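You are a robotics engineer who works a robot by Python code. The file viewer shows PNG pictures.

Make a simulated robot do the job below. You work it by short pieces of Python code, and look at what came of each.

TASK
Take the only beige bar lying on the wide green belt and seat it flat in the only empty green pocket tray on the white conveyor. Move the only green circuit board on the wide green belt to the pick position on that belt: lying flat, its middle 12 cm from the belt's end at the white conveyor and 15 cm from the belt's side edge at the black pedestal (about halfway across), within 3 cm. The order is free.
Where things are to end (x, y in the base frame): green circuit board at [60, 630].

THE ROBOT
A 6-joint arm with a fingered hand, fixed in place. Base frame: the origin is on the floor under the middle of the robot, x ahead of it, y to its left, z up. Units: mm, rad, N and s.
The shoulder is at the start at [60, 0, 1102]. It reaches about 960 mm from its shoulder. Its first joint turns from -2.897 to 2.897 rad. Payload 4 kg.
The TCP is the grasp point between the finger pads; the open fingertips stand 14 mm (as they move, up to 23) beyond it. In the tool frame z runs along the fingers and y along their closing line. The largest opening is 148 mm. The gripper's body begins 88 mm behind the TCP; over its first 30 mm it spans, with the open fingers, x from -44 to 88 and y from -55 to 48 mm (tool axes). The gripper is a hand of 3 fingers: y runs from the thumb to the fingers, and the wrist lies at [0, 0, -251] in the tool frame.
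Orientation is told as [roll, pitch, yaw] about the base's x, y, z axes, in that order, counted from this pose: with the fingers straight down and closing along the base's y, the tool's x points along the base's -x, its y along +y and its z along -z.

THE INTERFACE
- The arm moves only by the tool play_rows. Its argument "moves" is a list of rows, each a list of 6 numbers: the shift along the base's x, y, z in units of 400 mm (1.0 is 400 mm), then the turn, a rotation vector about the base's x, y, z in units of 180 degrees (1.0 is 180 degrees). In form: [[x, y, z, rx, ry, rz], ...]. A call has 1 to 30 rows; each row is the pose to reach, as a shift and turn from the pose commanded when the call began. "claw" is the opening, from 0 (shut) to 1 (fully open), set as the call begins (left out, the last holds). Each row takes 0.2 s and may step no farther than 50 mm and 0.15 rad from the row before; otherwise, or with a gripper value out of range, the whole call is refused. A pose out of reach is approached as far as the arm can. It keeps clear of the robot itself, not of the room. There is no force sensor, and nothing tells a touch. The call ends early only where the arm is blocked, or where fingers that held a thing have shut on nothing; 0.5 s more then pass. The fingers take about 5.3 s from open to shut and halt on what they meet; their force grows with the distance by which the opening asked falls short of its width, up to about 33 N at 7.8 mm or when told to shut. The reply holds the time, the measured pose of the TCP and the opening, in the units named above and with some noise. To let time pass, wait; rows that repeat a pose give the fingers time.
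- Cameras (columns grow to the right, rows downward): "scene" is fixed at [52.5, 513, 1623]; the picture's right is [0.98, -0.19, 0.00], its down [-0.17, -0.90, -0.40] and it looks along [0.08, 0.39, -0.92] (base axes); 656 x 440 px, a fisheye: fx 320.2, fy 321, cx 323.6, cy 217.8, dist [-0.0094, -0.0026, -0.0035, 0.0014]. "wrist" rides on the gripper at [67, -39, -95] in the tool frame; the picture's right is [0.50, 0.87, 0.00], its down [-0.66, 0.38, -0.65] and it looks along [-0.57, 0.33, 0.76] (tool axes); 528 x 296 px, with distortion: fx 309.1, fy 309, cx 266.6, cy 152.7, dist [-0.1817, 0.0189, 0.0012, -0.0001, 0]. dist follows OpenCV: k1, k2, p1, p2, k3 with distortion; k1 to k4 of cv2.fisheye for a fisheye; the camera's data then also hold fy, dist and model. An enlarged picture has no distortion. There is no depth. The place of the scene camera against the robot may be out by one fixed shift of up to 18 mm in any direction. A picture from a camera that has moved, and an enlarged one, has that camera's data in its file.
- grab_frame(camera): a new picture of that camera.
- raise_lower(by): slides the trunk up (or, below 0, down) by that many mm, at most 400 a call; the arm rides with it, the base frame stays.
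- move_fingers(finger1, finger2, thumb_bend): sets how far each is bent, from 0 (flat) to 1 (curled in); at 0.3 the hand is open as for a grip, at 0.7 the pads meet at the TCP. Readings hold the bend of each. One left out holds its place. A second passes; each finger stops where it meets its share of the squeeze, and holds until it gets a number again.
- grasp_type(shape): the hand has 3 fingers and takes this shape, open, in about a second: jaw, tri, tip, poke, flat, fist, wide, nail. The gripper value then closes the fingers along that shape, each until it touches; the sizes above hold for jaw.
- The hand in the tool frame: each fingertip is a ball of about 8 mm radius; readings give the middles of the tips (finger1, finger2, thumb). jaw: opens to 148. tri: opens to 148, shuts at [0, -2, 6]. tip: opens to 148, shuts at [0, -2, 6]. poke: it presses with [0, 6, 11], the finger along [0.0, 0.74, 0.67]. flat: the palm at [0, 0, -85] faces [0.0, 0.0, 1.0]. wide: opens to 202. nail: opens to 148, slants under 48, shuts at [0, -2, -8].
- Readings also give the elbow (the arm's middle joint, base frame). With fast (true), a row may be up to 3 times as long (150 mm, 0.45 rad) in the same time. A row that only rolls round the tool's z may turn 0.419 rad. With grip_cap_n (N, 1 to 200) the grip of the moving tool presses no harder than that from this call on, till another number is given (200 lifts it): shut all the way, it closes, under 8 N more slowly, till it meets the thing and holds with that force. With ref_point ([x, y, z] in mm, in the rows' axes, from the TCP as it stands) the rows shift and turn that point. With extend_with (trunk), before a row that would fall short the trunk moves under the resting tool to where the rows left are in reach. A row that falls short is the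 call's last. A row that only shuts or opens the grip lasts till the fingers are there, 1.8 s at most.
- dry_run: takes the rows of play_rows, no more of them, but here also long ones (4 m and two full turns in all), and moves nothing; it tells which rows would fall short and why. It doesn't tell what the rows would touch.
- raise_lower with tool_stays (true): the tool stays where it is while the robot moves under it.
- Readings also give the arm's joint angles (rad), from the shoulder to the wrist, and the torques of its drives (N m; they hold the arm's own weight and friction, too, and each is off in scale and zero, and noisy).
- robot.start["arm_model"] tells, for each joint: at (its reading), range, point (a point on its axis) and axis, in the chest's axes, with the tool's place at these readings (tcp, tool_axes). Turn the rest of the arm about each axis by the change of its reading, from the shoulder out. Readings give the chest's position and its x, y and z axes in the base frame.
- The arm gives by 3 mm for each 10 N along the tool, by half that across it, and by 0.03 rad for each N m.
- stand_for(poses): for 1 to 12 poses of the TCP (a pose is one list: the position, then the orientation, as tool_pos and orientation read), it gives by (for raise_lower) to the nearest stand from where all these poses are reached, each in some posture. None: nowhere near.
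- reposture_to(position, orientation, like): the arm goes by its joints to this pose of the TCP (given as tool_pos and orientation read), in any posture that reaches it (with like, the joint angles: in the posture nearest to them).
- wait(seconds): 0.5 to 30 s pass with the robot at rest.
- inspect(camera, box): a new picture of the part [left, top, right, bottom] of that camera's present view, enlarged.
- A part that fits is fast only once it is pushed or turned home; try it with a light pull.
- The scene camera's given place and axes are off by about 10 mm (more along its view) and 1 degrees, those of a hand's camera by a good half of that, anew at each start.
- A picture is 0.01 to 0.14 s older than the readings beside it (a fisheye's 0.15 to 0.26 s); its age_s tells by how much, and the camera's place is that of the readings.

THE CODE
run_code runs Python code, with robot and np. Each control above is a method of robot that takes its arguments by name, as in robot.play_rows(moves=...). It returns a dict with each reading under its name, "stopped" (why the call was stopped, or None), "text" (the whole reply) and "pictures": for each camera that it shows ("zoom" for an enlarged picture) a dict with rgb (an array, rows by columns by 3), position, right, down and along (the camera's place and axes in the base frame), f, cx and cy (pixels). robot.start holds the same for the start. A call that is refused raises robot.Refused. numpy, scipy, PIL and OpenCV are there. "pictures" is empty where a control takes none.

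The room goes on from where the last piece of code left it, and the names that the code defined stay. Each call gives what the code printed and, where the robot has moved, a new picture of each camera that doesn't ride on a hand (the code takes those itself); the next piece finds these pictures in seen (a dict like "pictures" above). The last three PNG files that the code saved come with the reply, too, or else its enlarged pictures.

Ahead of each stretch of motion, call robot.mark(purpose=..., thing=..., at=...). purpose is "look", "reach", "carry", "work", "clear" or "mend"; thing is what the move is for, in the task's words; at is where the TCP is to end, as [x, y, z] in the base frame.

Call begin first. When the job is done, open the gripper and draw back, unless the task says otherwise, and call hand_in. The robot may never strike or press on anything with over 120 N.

Request:
begin()

```text
The code runs in /workdir/runs/start0.
time_s: 0.0
tool_pos: [342.3, 425.5, 1144.5]
orientation: [0.0, -0.001, 0.0]
gripper_width: 148.1
shape: jaw
bend: [0.3, 0.3, 0.3]
fingertips: [[71.0, 41.0, 5.7], [-71.4, 40.5, 6.4], [-0.2, -82.0, 6.4]]
joint angles: [-0.984, 0.433, 0.0, 1.401, -0.457, 1.555, -1.045]
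joint torques: [1.52, -16.1, 1.04, -4.82, 0.3, 0.11, 0.18]
elbow: [166.9, 167.4, 1441.2]
trunk travel left (down, up): [-533.0, 57.0]
chest position: [0.5, 1.1, 1100.8]
chest axes: [[1.0, 0.0004, 0.0], [-0.0004, 1.0, -0.0012], [0.0, 0.0012, 1.0]]
at 0 s; pictures: scene
```

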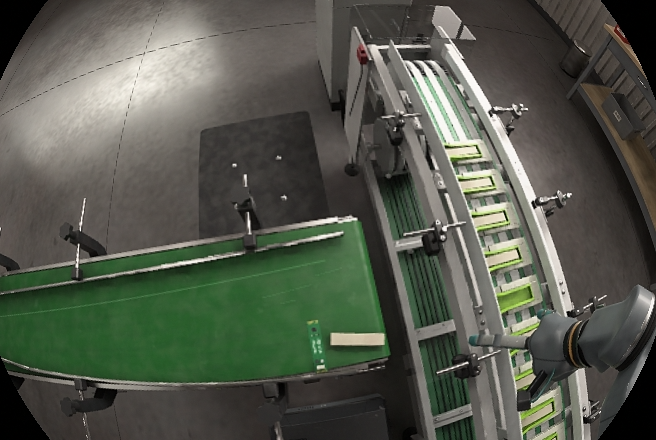

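```python
import pprint
for k,v in robot.start.items():
    if k!='pictures': print(k, v)
for k,v in robot.start['pictures'].items():
    print(k, {a:(b if a!='rgb' else b.shape) for a,b in v.items()})
from PIL import Image
r=robot.inspect(camera='scene', box=[290,300,400,390]); z1=r['pictures']['zoom']; print({a:(b if a!='rgb' else b.shape) for a,b in z1.items()})
Image.fromarray(z1['rgb']).save('z1.png')
r=robot.inspect(camera='scene', box=[470,240,580,330]); z2=r['pictures']['zoom']; print({a:(b if a!='rgb' else b.shape) for a,b in z2.items()})
Image.fromarray(z2['rgb']).save('z2.png')
r=robot.grab_frame(camera='wrist'); w0=r['pictures']['wrist']; print({a:(b if a!='rgb' else b.shape) for a,b in w0.items()})
Image.fromarray(w0['rgb']).resize((1056,592),Image.LANCZOS).save('w0.png')
```

```text
stopped None
text time_s: 0.0
tool_pos: [342.3, 425.5, 1144.5]
orientation: [0.0, -0.001, 0.0]
gripper_width: 148.1
shape: jaw
bend: [0.3, 0.3, 0.3]
fingertips: [[71.0, 41.0, 5.7], [-71.4, 40.5, 6.4], [-0.2, -82.0, 6.4]]
joint angles: [-0.984, 0.433, 0.0, 1.401, -0.457, 1.555, -1.045]
joint torques: [1.52, -16.1, 1.04, -4.82, 0.3, 0.11, 0.18]
elbow: [166.9, 167.4, 1441.2]
trunk travel left (down, up): [-533.0, 57.0]
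chest position: [0.5, 1.1, 1100.8]
chest axes: [[1.0, 0.0004, 0.0], [-0.0004, 1.0, -0.0012], [0.0, 0.0012, 1.0]]
time_s 0.0
tool_pos [342.3, 425.5, 1144.5]
orientation [0.0, -0.001, 0.0]
gripper_width 148.1
shape jaw
bend [0.3, 0.3, 0.3]
fingertips [[71.0, 41.0, 5.7], [-71.4, 40.5, 6.4], [-0.2, -82.0, 6.4]]
joint angles [-0.984, 0.433, 0.0, 1.401, -0.457, 1.555, -1.045]
joint torques [1.52, -16.1, 1.04, -4.82, 0.3, 0.11, 0.18]
elbow [166.9, 167.4, 1441.2]
trunk travel left (down, up) [-533.0, 57.0]
chest position [0.5, 1.1, 1100.8]
chest axes [[1.0, 0.0004, 0.0], [-0.0004, 1.0, -0.0012], [0.0, 0.0012, 1.0]]
arm_model {'at': [-0.98349, 0.43371, 0.0, 1.40185, -0.45728, 1.55509, -1.0451], 'range': [[-2.86234, 2.86234], [-1.46608, 2.05949], [0.0, 0.0], [0.03491, 2.56563], [-2.86234, 2.86234], [-2.86234, 2.86234], [-3.00197, 3.00197]], 'point': [[60.0, -1.2, -165.5], [60.0, -1.4, 0.5], [87.4, 39.6, 107.3], [170.2, 163.8, 340.7], [229.0, 252.2, 351.1], [342.4, 422.6, 295.8], [342.4, 422.7, 225.8]], 'axis': [[0.0, 0.0012, -1.0], [-0.8325, 0.5541, 0.0007], [0.0, 0.0, 0.0], [-0.8325, 0.5541, 0.0007], [0.5348, 0.8038, -0.2607], [-0.4348, 0.7497, -0.4989], [-0.0001, 0.0016, -1.0]], 'slides': [False, False, False, False, False, False, False], 'tcp': [342.4, 423.0, 45.1], 'tool_axes': [[-1.0, -0.0003, 0.0001], [-0.0003, 1.0, 0.0016], [-0.0001, 0.0016, -1.0]]}
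scene {'position': array([  52.5,  513. , 1623. ]), 'right': array([ 0.9821, -0.1882,  0.    ]), 'down': array([-0.1723, -0.8995, -0.4015]), 'along': array([ 0.0756,  0.3944, -0.9158]), 'f': 320.2, 'cx': 323.6, 'cy': 217.8, 'fy': 321.0, 'dist': array([-0.0094, -0.0026, -0.0035,  0.0014]), 'model': 'fisheye', 'age_s': 0.234, 'rgb': (440, 656, 3)}
wrist {'position': array([ 274.9,  386.8, 1239.4]), 'right': array([-5.009e-01,  8.655e-01,  3.000e-04]), 'down': array([0.655 , 0.3788, 0.6538]), 'along': array([ 0.5658,  0.3277, -0.7566]), 'f': 309.1, 'cx': 266.6, 'cy': 152.7, 'fy': 309.0, 'dist': array([-1.817e-01,  1.890e-02,  1.200e-03, -1.000e-04,  0.000e+00]), 'model': 'radial', 'age_s': 0.027, 'rgb': (296, 528, 3)}
{'position': array([  52.5,  513. , 1623. ]), 'right': array([ 0.9821, -0.1882,  0.    ]), 'down': array([-0.1723, -0.8995, -0.4015]), 'along': array([ 0.0756,  0.3944, -0.9158]), 'f': 1687.7, 'cx': 197.4, 'cy': -408.9, 'age_s': 0.234, 'rgb': (656, 656, 3)}
{'position': array([  52.5,  513. , 1623. ]), 'right': array([ 0.9821, -0.1882,  0.    ]), 'down': array([-0.1723, -0.8995, -0.4015]), 'along': array([ 0.0756,  0.3944, -0.9158]), 'f': 1057.9, 'cx': -522.9, 'cy': 31.0, 'age_s': 0.234, 'rgb': (656, 656, 3)}
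{'position': array([ 274.9,  386.8, 1239.4]), 'right': array([-5.009e-01,  8.655e-01,  3.000e-04]), 'down': array([0.655 , 0.3788, 0.6538]), 'along': array([ 0.5658,  0.3277, -0.7566]), 'f': 309.1, 'cx': 266.6, 'cy': 152.7, 'fy': 309.0, 'dist': array([-1.817e-01,  1.890e-02,  1.200e-03, -1.000e-04,  0.000e+00]), 'model': 'radial', 'age_s': 0.027, 'rgb': (296, 528, 3)}
at 0 s; pictures: z1.png, z2.png, w0.png
```

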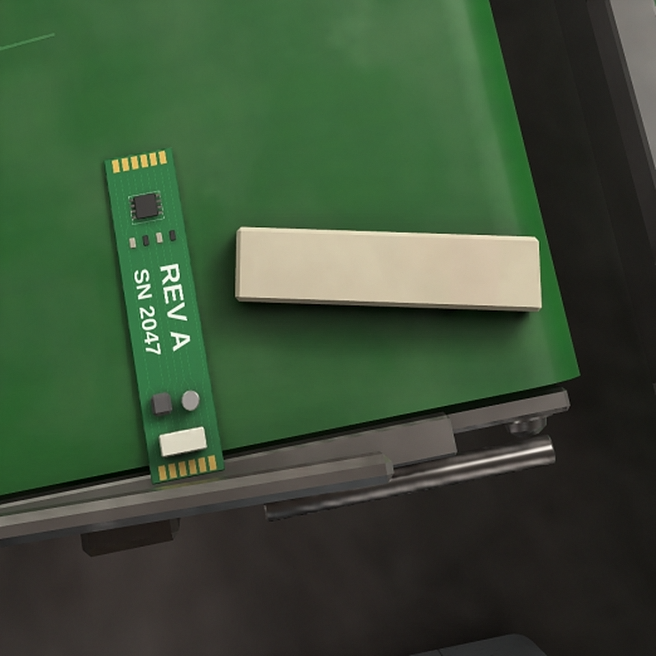

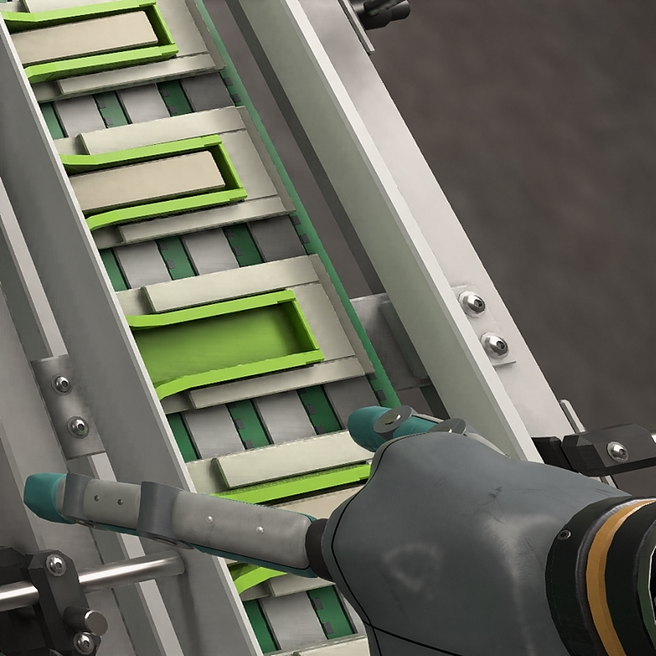

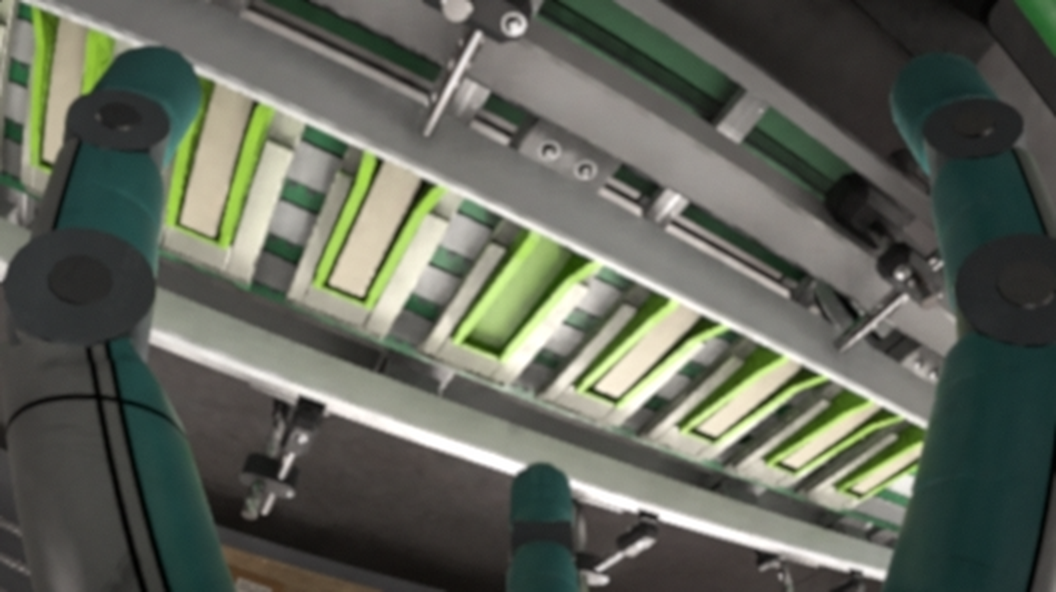

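```python
import cv2
def ray(p,u,v):
    f=p['f']; fy=p.get('fy',f)
    K=np.array([[f,0,p['cx']],[0,fy,p['cy']],[0,0,1.]])
    pt=np.array([[[u,v]]],float)
    m=p.get('model')
    if m=='fisheye': x,y=cv2.fisheye.undistortPoints(pt,K,np.array(p['dist']))[0,0]
    elif m=='radial': x,y=cv2.undistortPointsIter(pt,K,np.array(p['dist']),None,None,(3,100,1e-9))[0,0]
    else: x,y=(u-p['cx'])/f,(v-p['cy'])/fy
    d=np.array(p['right'])*x+np.array(p['down'])*y+np.array(p['along'])
    return np.array(p['position'],float), d/np.linalg.norm(d)
def atz(p,u,v,z):
    o,d=ray(p,u,v); return o+d*(z-o[2])/d[2]
def proj(p,X):
    X=np.array(X,float)-np.array(p['position']); c=np.array([X@p['right'],X@p['down'],X@p['along']])
    f=p['f']; fy=p.get('fy',f)
    K=np.array([[f,0,p['cx']],[0,fy,p['cy']],[0,0,1.]])
    m=p.get('model')
    if m=='fisheye': return cv2.fisheye.projectPoints(c.reshape(1,1,3),np.zeros(3),np.zeros(3),K,np.array(p['dist']))[0][0,0]
    if m=='radial': return cv2.projectPoints(c.reshape(1,1,3),np.zeros(3),np.zeros(3),K,np.array(p['dist']))[0][0,0]
    return np.array([p['cx']+f*c[0]/c[2],p['cy']+fy*c[1]/c[2]])
def tri(*obs):
    A=np.zeros((3,3));b=np.zeros(3);rs=[ray(*o) for o in obs]
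    for o,d in rs:
        M=np.eye(3)-np.outer(d,d);A+=M;b+=M@o
    X=np.linalg.solve(A,b)
    return X,[round(float(np.linalg.norm(np.cross(X-o,d))),1) for o,d in rs]
def zoom(cam,box,name):
    z=robot.inspect(camera=cam,box=box)['pictures']['zoom']; Image.fromarray(z['rgb']).save(name); return z
np.set_printoptions(precision=1,suppress=True)
s0=robot.start['pictures']['scene']
z3=zoom('scene',[488,272,548,322],'z3.png')
z4=zoom('wrist',[205,100,315,200],'z4.png')
z5=zoom('scene',[220,190,480,440],'z5.png')
print(z4['rgb'].shape)
```

```text
(296, 528, 3)
at 0 s; pictures: z3.png, z4.png, z5.png
```

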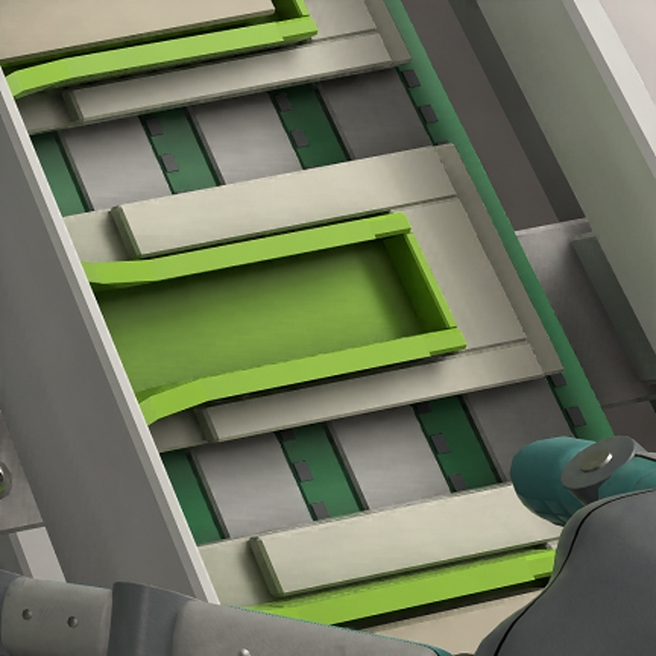

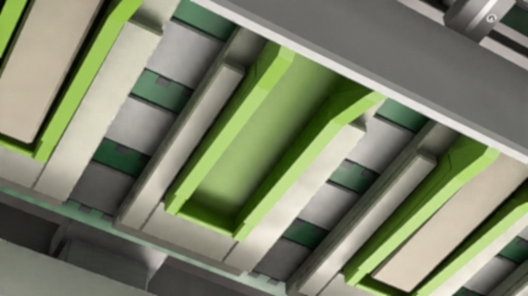

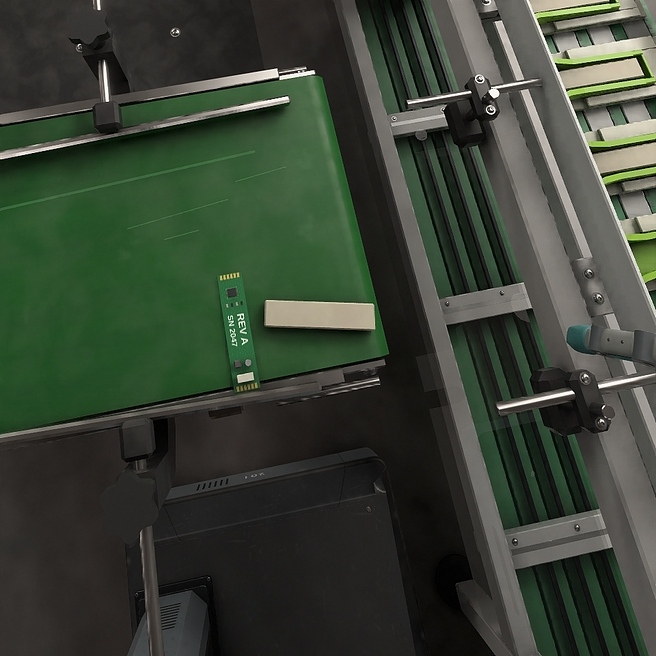

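```python
print(tri((z3,406,213),(z4,241,240)))
print(tri((z3,465,346),(z4,167,211)))
print('bolts',tri((z2,62,384),(w0,585/2,168/2)),tri((z2,79,427),(w0,549/2,150/2)))
for z in [750,800,850,900,950,1000]:
    print(z,'corner',atz(z1,580,376,z),'edge',atz(z1,0,494,z),'far corner',atz(z5,322,76,z),'bar',atz(z1,238,228,z),atz(z1,540,238,z),atz(z1,541,309,z),atz(z1,236,299,z))
z6=zoom('scene',[295,345,345,390],'z6.png')
z7=zoom('scene',[325,310,395,370],'z7.png')
z8=zoom('wrist',[400,0,528,80],'z8.png')
```

```text
(array([589.9, 535.9, 917.3]), [10.7, 10.7])
(array([587.9, 492.6, 918.4]), [10.0, 10.0])
bolts (array([419.1, 503.7, 917.1]), [9.8, 9.8]) (array([417. , 477.9, 922.3]), [9.3, 9.3])
750 corner [225.2 460.3 750. ] edge [-49. 463. 750.] far corner [231.4 857.5 750. ] bar [ 80.5 554.2 750. ] [223.  522.3 750. ] [215.  491.7 750. ] [ 73.3 523.3 750. ]
800 corner [215.3 463.3 800. ] edge [-43.2 465.8 800. ] far corner [221.1 837.7 800. ] bar [ 78.9 551.9 800. ] [213.2 521.8 800. ] [205.7 492.9 800. ] [ 72.1 522.7 800. ]
850 corner [205.4 466.3 850. ] edge [-37.4 468.7 850. ] far corner [210.9 818.  850. ] bar [ 77.3 549.5 850. ] [203.5 521.2 850. ] [196.4 494.1 850. ] [ 70.9 522.1 850. ]
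900 corner [195.5 469.3 900. ] edge [-31.6 471.6 900. ] far corner [200.6 798.3 900. ] bar [ 75.7 547.2 900. ] [193.7 520.7 900. ] [187.1 495.3 900. ] [ 69.7 521.5 900. ]
950 corner [185.6 472.3 950. ] edge [-25.7 474.4 950. ] far corner [190.4 778.5 950. ] bar [ 74.1 544.8 950. ] [183.9 520.2 950. ] [177.8 496.6 950. ] [ 68.5 520.9 950. ]
1000 corner [ 175.7  475.4 1000. ] edge [ -19.9  477.3 1000. ] far corner [ 180.2  758.8 1000. ] bar [  72.5  542.4 1000. ] [ 174.2  519.6 1000. ] [ 168.5  497.8 1000. ] [  67.3  520.4 1000. ]
at 0 s; pictures: z6.png, z7.png, z8.png
```

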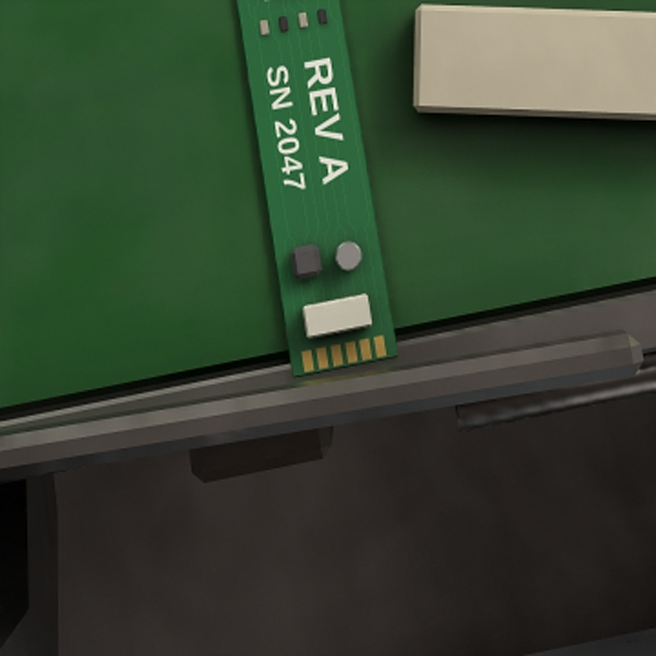

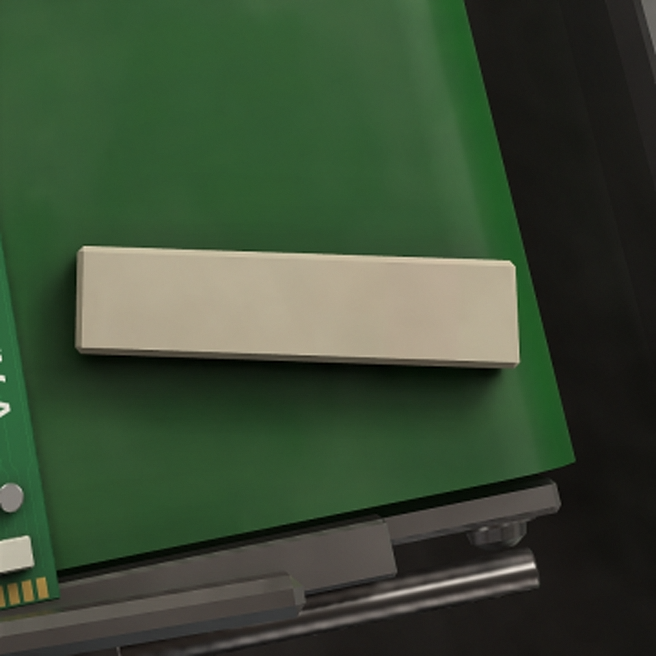

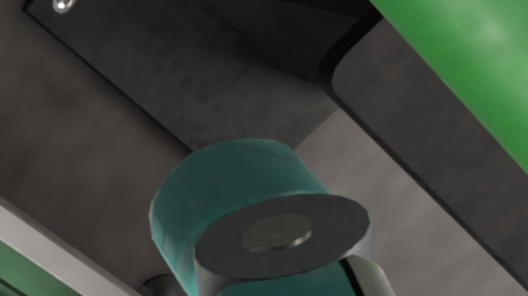

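```python
za=zoom('scene',[455,300,565,420],'za.png')
zb=zoom('scene',[440,130,540,280],'zb.png')
zc=zoom('scene',[470,330,600,440],'zc.png')
```

```text
at 0 s; pictures: za.png, zb.png, zc.png
```

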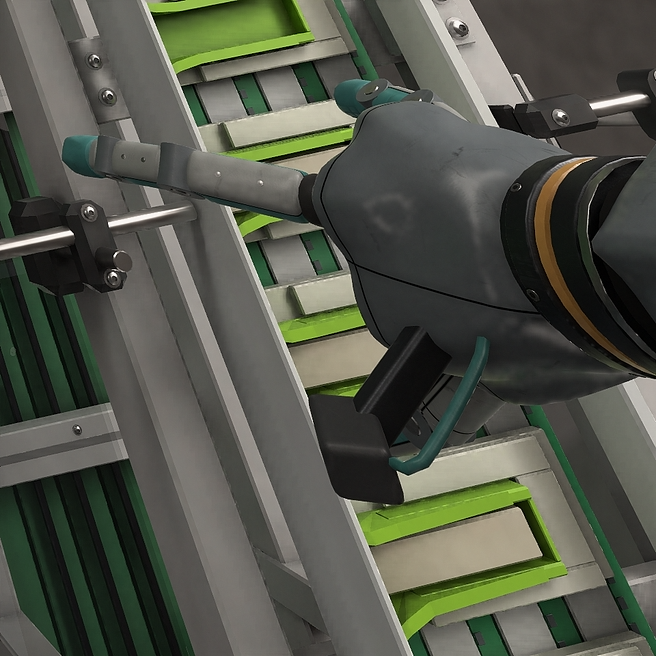

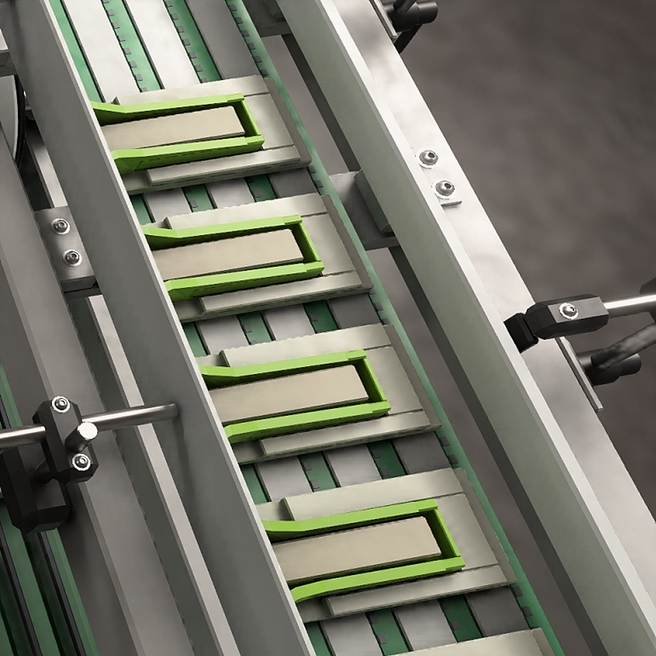

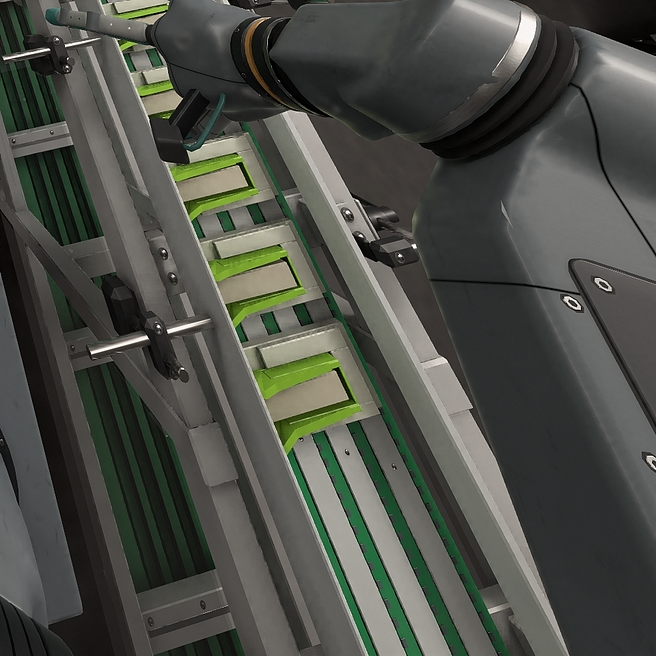

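```python
from scipy.spatial.transform import Rotation as Rot
R0=np.diag([-1.,1,-1])
def Rtool(o): return Rot.from_euler('xyz',o).as_matrix()@R0
def tips(r): return np.array(r['tool_pos'])+np.array(r['fingertips'])@Rtool(r['orientation']).T
T=tips(robot.start); print(T)
for t in T: print(proj(za,t), proj(w0,t)*2)
print(atz(za,78,152,1138.8), atz(za,348,96,1138.1))
for z in [900,920,940,960]:
    print(z,[atz(zb,*uv,z) for uv in [(243,94),(299,215),(364,350),(436,497)]],atz(z3,406,213,z),atz(za,527,482,z),atz(zc,332,352,z))
    print('   w',atz(z4,241,240,z),atz(z4,167,211,z),[atz(w0,u/2,v/2,z) for u,v in [(228,250),(370,311),(505,365),(617,410),(716,447),(795,478),(862,503)]])
zd=zoom('wrist',[20,10,130,100],'zd.png')
ze=zoom('wrist',[230,220,320,296],'ze.png')
print(proj(zd,T[2]),proj(ze,T[1]),proj(z8,T[0]))
```

```text
[[ 271.3  466.5 1138.7]
 [ 413.7  466.  1138.2]
 [ 342.5  343.5 1138.1]]
[ 52.8 163.4] [921.5  97.5]
[316.3 106.8] [529.8 489.3]
[307.9 425.5] [143.4  96.5]
[ 285.7  469.1 1138.8] [ 432.3  467.7 1138.1]
900 [array([625.3, 979. , 900. ]), array([622.1, 867.6, 900. ]), array([620.6, 755.4, 900. ]), array([619.9, 645.8, 900. ])] [616.5 533.7 900. ] [610.9 205.  900. ] [602.3  -8.4 900. ]
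   w [592.  543.9 900. ] [592.2 500.  900. ] [array([591.6, 321.5, 900. ]), array([593.9, 431.9, 900. ]), array([594. , 545.7, 900. ]), array([595.4, 655.5, 900. ]), array([594.5, 769.3, 900. ]), array([596.4, 882.5, 900. ]), array([ 597.3, 1000. ,  900. ])]
920 [array([609.4, 966.1, 920. ]), array([606.3, 857.8, 920. ]), array([604.9, 748.7, 920. ]), array([604.2, 642.1, 920. ])] [600.9 533.1 920. ] [595.5 213.5 920. ] [587.1   6.  920. ]
   w [573.3 534.6 920. ] [573.5 493.3 920. ] [array([572.9, 325.3, 920. ]), array([575.1, 429.2, 920. ]), array([575.2, 536.4, 920. ]), array([576.5, 639.7, 920. ]), array([575.7, 746.8, 920. ]), array([577.5, 853.3, 920. ]), array([578.3, 963.9, 920. ])]
940 [array([593.6, 953.2, 940. ]), array([590.6, 848. , 940. ]), array([589.2, 742. , 940. ]), array([588.5, 638.4, 940. ])] [585.3 532.5 940. ] [580.  222.1 940. ] [571.8  20.4 940. ]
   w [554.6 525.4 940. ] [554.8 486.6 940. ] [array([554.3, 329.2, 940. ]), array([556.3, 426.6, 940. ]), array([556.4, 527. , 940. ]), array([557.6, 623.8, 940. ]), array([556.8, 724.3, 940. ]), array([558.5, 824.1, 940. ]), array([559.3, 927.7, 940. ])]
960 [array([577.7, 940.3, 960. ]), array([574.8, 838.2, 960. ]), array([573.4, 735.3, 960. ]), array([572.8, 634.8, 960. ])] [569.7 531.9 960. ] [564.6 230.6 960. ] [556.6  34.9 960. ]
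   w [535.9 516.1 960. ] [536.1 480.  960. ] [array([535.6, 333. , 960. ]), array([537.5, 423.9, 960. ]), array([537.6, 517.6, 960. ]), array([538.7, 608. , 960. ]), array([538. , 701.7, 960. ]), array([539.6, 794.9, 960. ]), array([540.3, 891.6, 960. ])]
[286.8 151.2] [225.7  91.9] [196.7 205.3]
at 0 s; pictures: zd.png, ze.png
```

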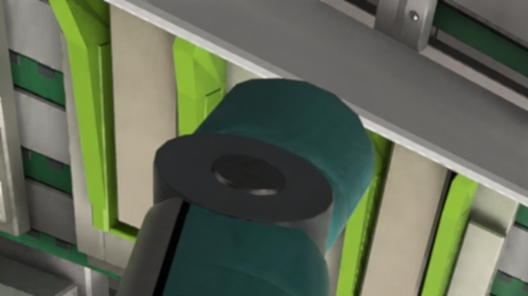

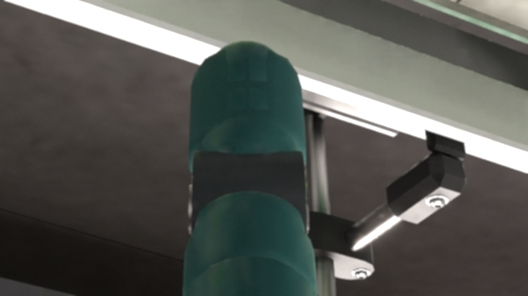

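```python
def shifted(p,d):
    q=dict(p); q['position']=np.array(p['position'])+np.array(d); return q
def xz_int(o1,o2):
    (a,da),(b,db)=ray(*o1),ray(*o2)
    t=np.linalg.solve(np.array([[da[0],-db[0]],[da[2],-db[2]]]),(b-a)[[0,2]])
    return a+t[0]*da,b+t[1]*db
S=[-19,0,0]
print('tray',xz_int((shifted(z3,S),406,213),(z4,241,240)))
print('near rail top inner edge',xz_int((shifted(z3,S),150,425),(z4,390,98)))
print('far rail top outer',xz_int((shifted(z2,S),447,300),(ze,400,127)))
print('far rail top inner',xz_int((shifted(z2,S),425,300),(ze,400,107)))
print('bolts',xz_int((shifted(z2,S),62,384),(w0,585/2,168/2)))
zf=zoom('wrist',[130,0,430,170],'zf.png')
zg=zoom('wrist',[130,126,430,296],'zg.png')
```

```text
tray (array([625.4, 534.7, 864.2]), array([625.4, 560.4, 864.2]))
near rail top inner edge (array([ 366.5,  492. , 1081.9]), array([ 366.5,  466.7, 1081.9]))
far rail top outer (array([635.9, 508.6, 965.2]), array([635.9, 684.8, 965.2]))
far rail top inner (array([623.7, 511.1, 964.1]), array([623.7, 676.2, 964.1]))
bolts (array([402.8, 506.6, 932. ]), array([402.8, 494.3, 932. ]))
at 0 s; pictures: zf.png, zg.png
```

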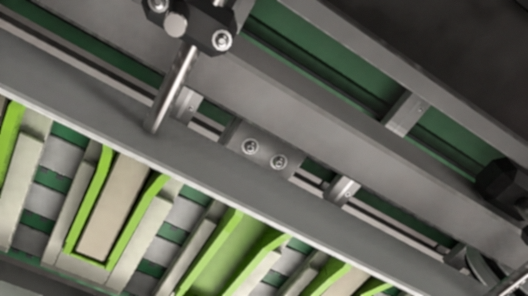

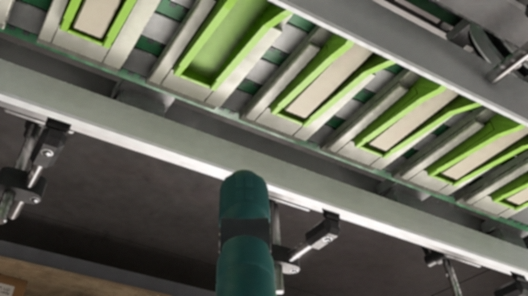

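```python
cmd={'p':np.array([342.3,425.5,1144.5]),'R':Rot.identity()}
def rows_for(poses):
    out=[]
    for p,R in poses:
        out.append([float(a) for a in list((np.array(p)-cmd['p'])/400)+list((R*cmd['R'].inv()).as_rotvec()/np.pi)])
    return out
def Y(deg): return Rot.from_euler('z',deg,degrees=True)
print(robot.dry_run(moves=rows_for([([113,525,1020],Y(-12.6)),([113,525,915],Y(-12.6)),([113,525,1050],Y(-12.6)),([520,520,1050],Y(0)),([520,520,915],Y(0)),([520,520,1050],Y(0)),([30,520,1000],Y(90)),([30,520,910],Y(90)),([60,630,910],Y(90))]))['text'])
print(robot.dry_run(moves=rows_for([([520,520,1050],Y(0)),([30,520,1000],Y(-90)),([30,520,910],Y(-90)),([60,630,910],Y(-90))]))['text'])
from scipy.interpolate import make_interp_spline
def path(wps,R1,vmax=42,acc=16,rad=40,rot_from=0.0,rot_to=1.0,nmin=2):
    P=[cmd['p']]+[np.array(w,float) for w in wps]
    pts=[P[0]]
    for i in range(1,len(P)-1):
        a,b,c=P[i-1],P[i],P[i+1]
        la,lc=np.linalg.norm(a-b),np.linalg.norm(c-b)
        ra=min(rad,la*(0.7 if i==1 else 0.5)); rc=min(rad,lc*(0.7 if i==len(P)-2 else 0.5))
        s=b+(a-b)/la*ra; e=b+(c-b)/lc*rc
        for t in np.linspace(0,1,15): pts.append((1-t)**2*s+2*t*(1-t)*b+t*t*e)
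    pts.append(P[-1]); pts=np.array(pts)
    s=np.r_[0,np.cumsum(np.linalg.norm(np.diff(pts,axis=0),axis=1))]; L=s[-1]
    dR=(R1*cmd['R'].inv()).as_rotvec()
    v=min(vmax,np.sqrt(acc*max(L,1e-6))); ta=v/acc; T=L/v+ta if L>1e-3 else 1
    n=max(nmin,int(np.ceil(T)))
    while True:
        t=np.arange(1,n+1)/n*T
        u=np.where(t<ta,0.5*acc*t*t,np.where(t>T-ta,L-0.5*acc*(T-t)**2,v*(t-ta/2)))/L if L>1e-3 else t
        w=np.clip((u-rot_from)/(rot_to-rot_from),0,1)
        if np.max(np.diff(np.r_[0,w]))*np.linalg.norm(dR)<0.145: break
        n+=1
    return [(np.array([np.interp(a*L,s,pts[:,k]) for k in range(3)]),Rot.from_rotvec(dR*b)*cmd['R']) for a,b in zip(u,w)]
log=[]
def play(poses,**kw):
    r=robot.play_rows(moves=rows_for(poses),**kw)
    cmd['p'],cmd['R']=np.array(poses[-1][0],float),poses[-1][1]
    log.append(r); print(r['text']); return r
def wr(name):
    w=robot.grab_frame(camera='wrist')['pictures']['wrist']
    Image.fromarray(w['rgb']).resize((1056,592),Image.LANCZOS).save(name); return w
for p,R in path([[112,524,1020]],Y(-12.6)): print(p,R.as_euler('xyz',degrees=True))
```

```text
would fall short: row 4, 6 (row 4: the arm is stretched; short by 23.0 mm and 0.017 rad; another posture of the arm reaches the last pose; with extend_with the robot looks for a place from which the rows are in reach)
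fingertips at the last pose, as now bent (base frame): [[19.0, 558.0, 905.0], [19.0, 700.0, 905.0], [142.0, 629.0, 905.0]]
would fall short: row 1, 2, 3, 4 (row 1: the arm is stretched; short by 18.0 mm and 0.0 rad; another posture of the arm reaches the last pose; with extend_with the robot looks for a place from which the rows are in reach)
fingertips at the last pose, as now bent (base frame): [[101.0, 700.0, 905.0], [101.0, 558.0, 905.0], [-22.0, 629.0, 905.0]]
[ 336.6  427.9 1141.4] [ 0.   0.  -0.3]
[ 319.6  435.2 1132.2] [ 0.   0.  -1.2]
[ 291.4  447.3 1117. ] [ 0.   0.  -2.8]
[ 259.3  461.  1099.6] [ 0.   0.  -4.5]
[ 227.2  474.8 1082.2] [ 0.   0.  -6.3]
[ 195.   488.5 1064.9] [ 0.   0.  -8.1]
[ 162.9  502.2 1047.5] [ 0.   0.  -9.8]
[ 134.7  514.3 1032.3] [  0.    0.  -11.4]
[ 117.7  521.6 1023.1] [  0.    0.  -12.3]
[ 112.  524. 1020.] [  0.    0.  -12.6]
at 0 s; pictures: scene
```

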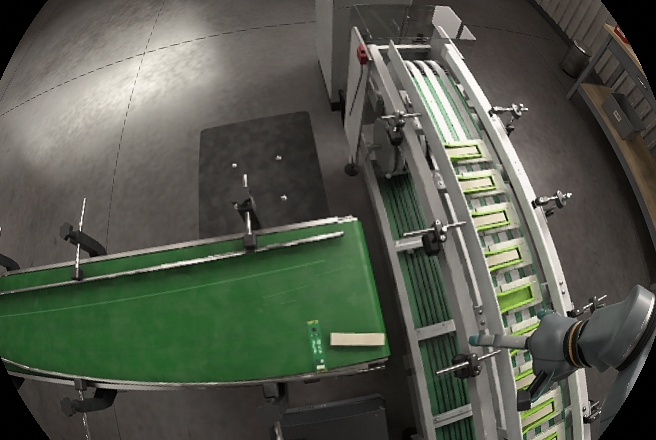

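```python
robot.mark(purpose='reach',thing='beige bar',at=[113,528,915])
r1=play(path([[110,526,1020]],Y(-12.6)),claw=0.5)
w1=wr('w1.png')
s1=robot.grab_frame(camera='scene')['pictures']['scene']
```

```text
time_s: 3.3
tool_pos: [110.5, 524.9, 1021.6]
orientation: [-0.002, 0.0, -0.217]
gripper_width: 74.2
shape: jaw
bend: [0.5, 0.5, 0.5]
fingertips: [[38.6, 23.5, 6.2], [-39.1, 22.6, 6.0], [0.4, -44.3, 5.8]]
joint angles: [-1.473, 0.574, 0.0, 1.571, -0.319, 1.173, -0.204]
joint torques: [1.88, -18.26, 1.11, -4.11, 0.3, 0.2, 0.14]
elbow: [84.0, 243.1, 1410.0]
joints allow a turn about the tool's z of: [3.142, -2.793]
trunk travel left (down, up): [-533.0, 57.0]
chest position: [-0.0, 1.3, 1100.8]
chest axes: [[1.0, 0.0, 0.0004], [0.0, 1.0, -0.0015], [-0.0004, 0.0015, 1.0]]
at 3 s; pictures: scene, w1.png
```

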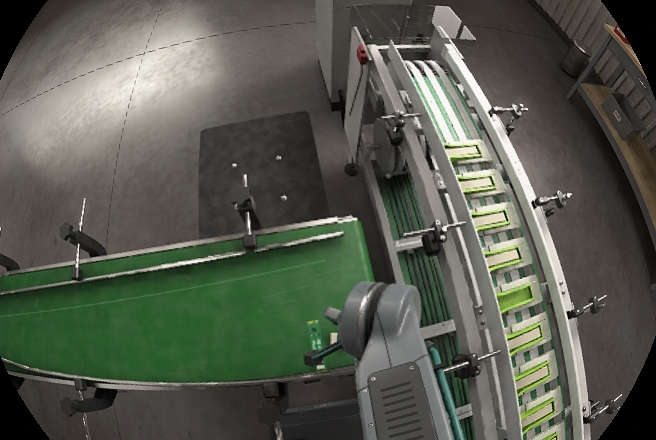

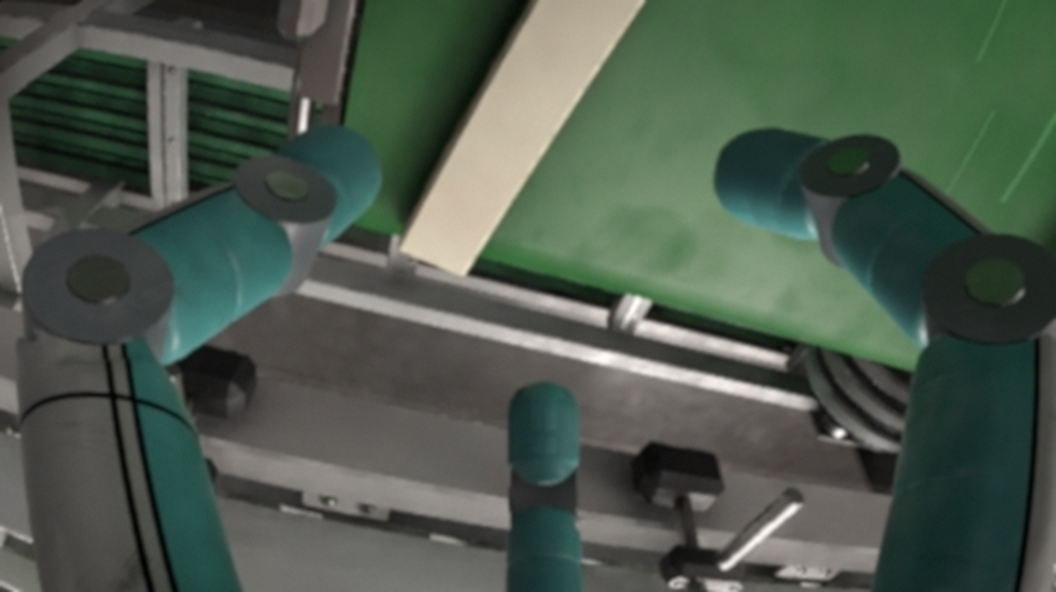

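```python
def zoom2(cam,box,name,k=2):
    z=robot.inspect(camera=cam,box=box)['pictures']['zoom']; im=Image.fromarray(z['rgb']); im=im.resize((im.width*k,im.height*k),Image.LANCZOS); im.save(name)
    q=dict(z); q['rgb']=np.array(im); q['f']=z['f']*k; q['cx']=(z['cx']+.5)*k-.5; q['cy']=(z['cy']+.5)*k-.5
    return q
a1=zoom2('wrist',[150,0,400,150],'a1.png')
a2=zoom2('wrist',[130,170,430,296],'a2.png')
a3=zoom('scene',[290,290,400,390],'a3.png')
print({a:(b if a!='rgb' else b.shape) for a,b in a1.items()})
```

```text
{'position': array([  35.9,  500.7, 1115.2]), 'right': array([-0.3,  1. , -0. ]), 'down': array([0.7, 0.2, 0.7]), 'along': array([ 0.6,  0.2, -0.8]), 'f': 1105.4, 'cx': 492.5, 'cy': 602.1, 'age_s': 0.036, 'rgb': (592, 1056, 3)}
at 3 s; pictures: a1.png, a2.png, a3.png
```

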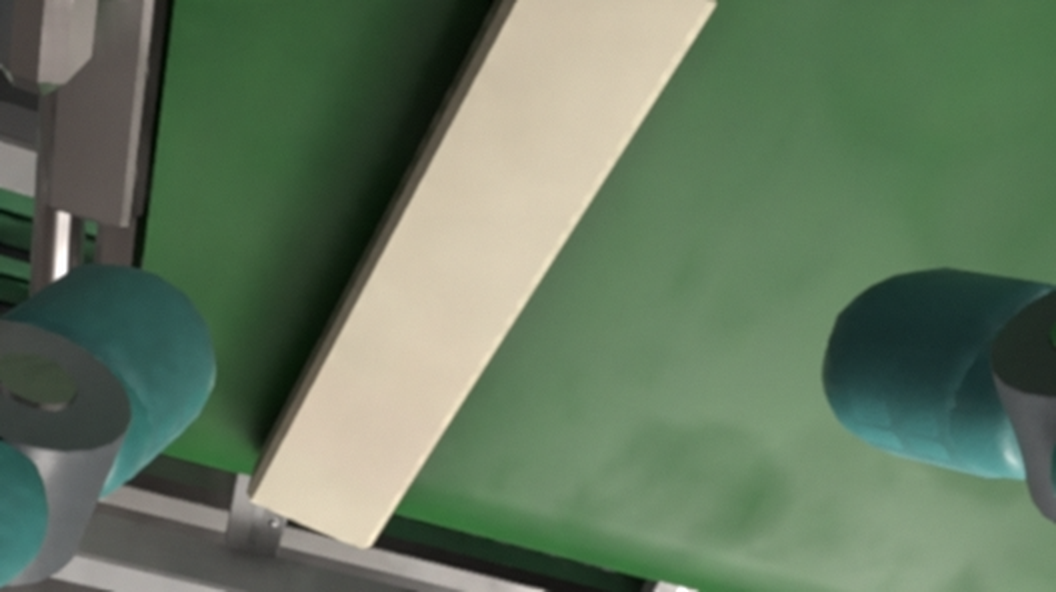

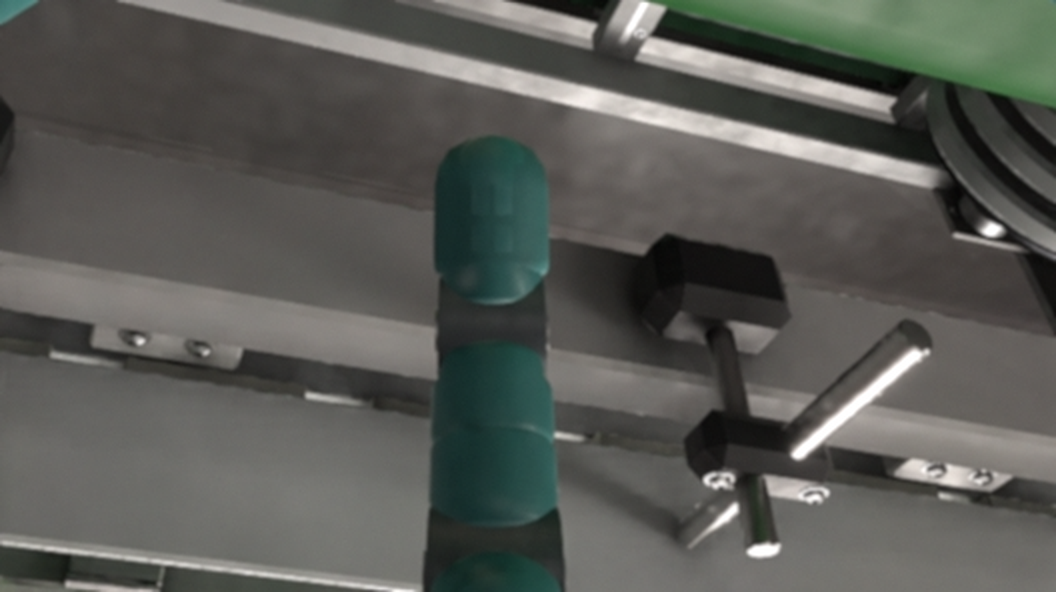

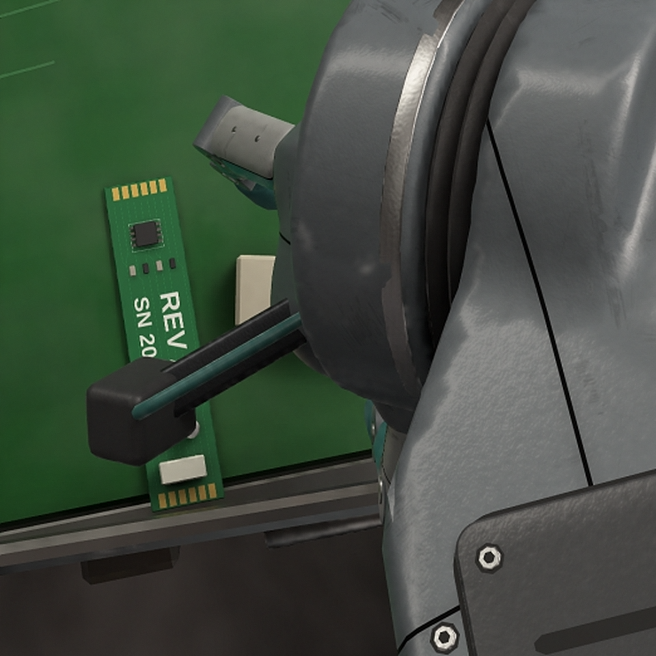

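```python
for z in [880,900,910,920,930,940]:
    A=[atz(a1,*uv,z) for uv in [(717,3),(371,548),(250,499),(513,0)]]
    B=[atz(z7,*uv,z) for uv in [(78,246),(516,261),(519,363),(76,349)]]
    print(z,A,'len',np.linalg.norm(A[0]-A[1]).round(1),'w',np.linalg.norm(A[2]-A[1]).round(1),'ang',np.degrees(np.arctan2(*(A[1]-A[0])[[1,0]])).round(1),np.degrees(np.arctan2(*(A[2]-A[3])[[1,0]])).round(1))
    print('   ',B,'len',np.linalg.norm(B[0]-B[1]).round(1),'w',np.linalg.norm(B[2]-B[1]).round(1))
print('bolts',tri((a2,136,339),(zf,250,146)),tri((a2,201,350),(zf,280,162)))
print('rail',xz_int((a2,200,568),(z4,390,98)))
T=tips(r1)
for t in T: print(t,proj(a1,t),proj(a2,t))
print(atz(a3,130,410,1125))
a4=zoom2('wrist',[220,0,360,30],'a4.png')
```

```text
880 [array([ 71.5, 556.5, 880. ]), array([220.2, 524.3, 880. ]), array([214.1, 490.6, 880. ]), array([ 82.8, 519.2, 880. ])] len 152.2 w 34.3 ang -12.2 -12.3
    [array([ 76. , 548.6, 880. ]), array([197.3, 521.3, 880. ]), array([191. , 495.4, 880. ]), array([ 70.1, 522.2, 880. ])] len 124.4 w 26.7
900 [array([ 68.5, 551.8, 900. ]), array([204.5, 522.3, 900. ]), array([198.9, 491.5, 900. ]), array([ 78.8, 517.6, 900. ])] len 139.2 w 31.4 ang -12.2 -12.3
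    [array([ 75.4, 547.7, 900. ]), array([193.4, 521.1, 900. ]), array([187.3, 495.9, 900. ]), array([ 69.6, 522. , 900. ])] len 121.0 w 26.0
910 [array([ 67. , 549.4, 910. ]), array([196.7, 521.3, 910. ]), array([191.3, 491.9, 910. ]), array([ 76.8, 516.8, 910. ])] len 132.7 w 29.9 ang -12.2 -12.3
    [array([ 75. , 547.2, 910. ]), array([191.5, 521. , 910. ]), array([185.4, 496.1, 910. ]), array([ 69.4, 521.9, 910. ])] len 119.3 w 25.6
920 [array([ 65.4, 547. , 920. ]), array([188.9, 520.3, 920. ]), array([183.8, 492.3, 920. ]), array([ 74.8, 516. , 920. ])] len 126.3 w 28.5 ang -12.2 -12.3
    [array([ 74.7, 546.7, 920. ]), array([189.5, 520.9, 920. ]), array([183.5, 496.3, 920. ]), array([ 69.2, 521.7, 920. ])] len 117.7 w 25.3
930 [array([ 63.9, 544.7, 930. ]), array([181. , 519.3, 930. ]), array([176.2, 492.8, 930. ]), array([ 72.9, 515.3, 930. ])] len 119.8 w 27.0 ang -12.2 -12.3
    [array([ 74.4, 546.2, 930. ]), array([187.6, 520.8, 930. ]), array([181.7, 496.6, 930. ]), array([ 68.9, 521.6, 930. ])] len 116.0 w 24.9
940 [array([ 62.4, 542.3, 940. ]), array([173.2, 518.3, 940. ]), array([168.6, 493.2, 940. ]), array([ 70.9, 514.5, 940. ])] len 113.3 w 25.5 ang -12.2 -12.3
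    [array([ 74.1, 545.8, 940. ]), array([185.6, 520.6, 940. ]), array([179.8, 496.8, 940. ]), array([ 68.7, 521.5, 940. ])] len 114.3 w 24.5
bolts (array([416.3, 479.1, 901.1]), [0.8, 0.8]) (array([415.5, 505.5, 902. ]), [1.4, 1.4])
rail (array([427.6, 521.5, 977.1]), array([427.6, 519.9, 977.1]))
[  77.9  556.1 1015.4] [888.5 387. ] [ 828.2 -177.5]
[ 153.5  538.5 1015.6] [497.5 806.3] [479.5 196.4]
[ 100.6  481.7 1015.9] [122.3 381.3] [ 145.  -182.6]
[  32.5  504.2 1125. ]
at 3 s; pictures: a4.png
```

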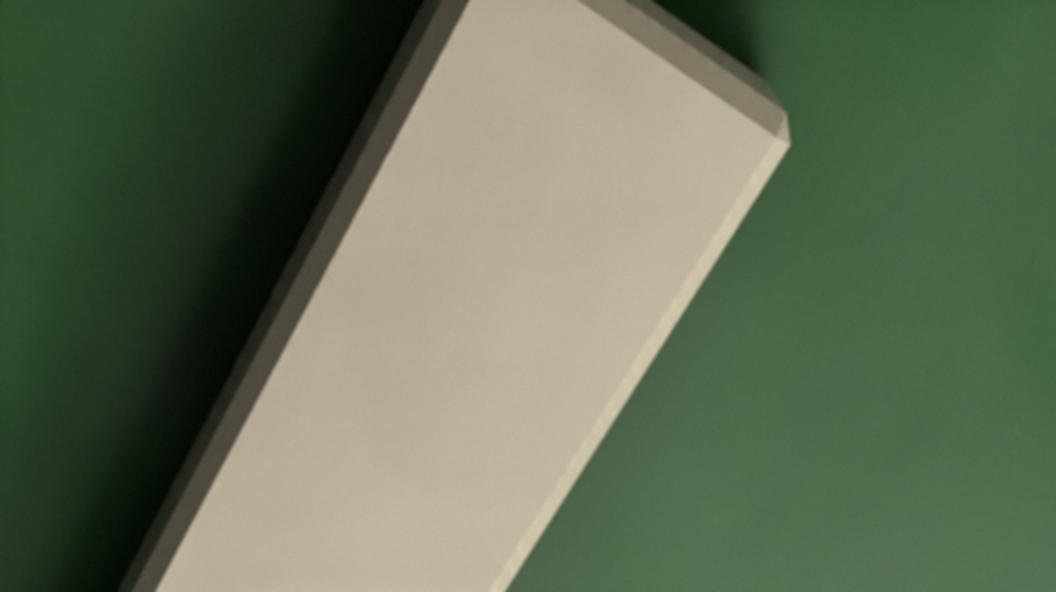

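```python
robot.mark(purpose='reach',thing='beige bar',at=[118,525,940])
r2=play(path([[117.5,525.5,975]],Y(-12.4)),claw=0.42)
w2=wr('w2.png')
b1=zoom2('wrist',[130,0,430,200],'b1.png')
b2=zoom2('wrist',[220,0,420,20],'b2.png')
```

```text
time_s: 4.6
tool_pos: [117.3, 525.1, 976.9]
orientation: [-0.004, 0.0, -0.215]
gripper_width: 62.4
shape: jaw
bend: [0.54, 0.54, 0.53]
fingertips: [[33.1, 18.9, 5.8], [-33.4, 18.6, 5.5], [1.0, -39.6, 5.8]]
joint angles: [-1.459, 0.63, 0.0, 1.625, -0.278, 1.04, -0.176]
joint torques: [1.82, -17.99, 1.17, -3.64, 0.39, 0.05, 0.21]
elbow: [89.6, 259.0, 1399.0]
joints allow a turn about the tool's z of: [3.142, -2.793]
trunk travel left (down, up): [-533.0, 57.0]
chest position: [-0.0, 1.4, 1100.8]
chest axes: [[1.0, 0.0, 0.0004], [0.0, 1.0, -0.0015], [-0.0004, 0.0015, 1.0]]
at 5 s; pictures: scene, w2.png, b1.png, b2.png
```

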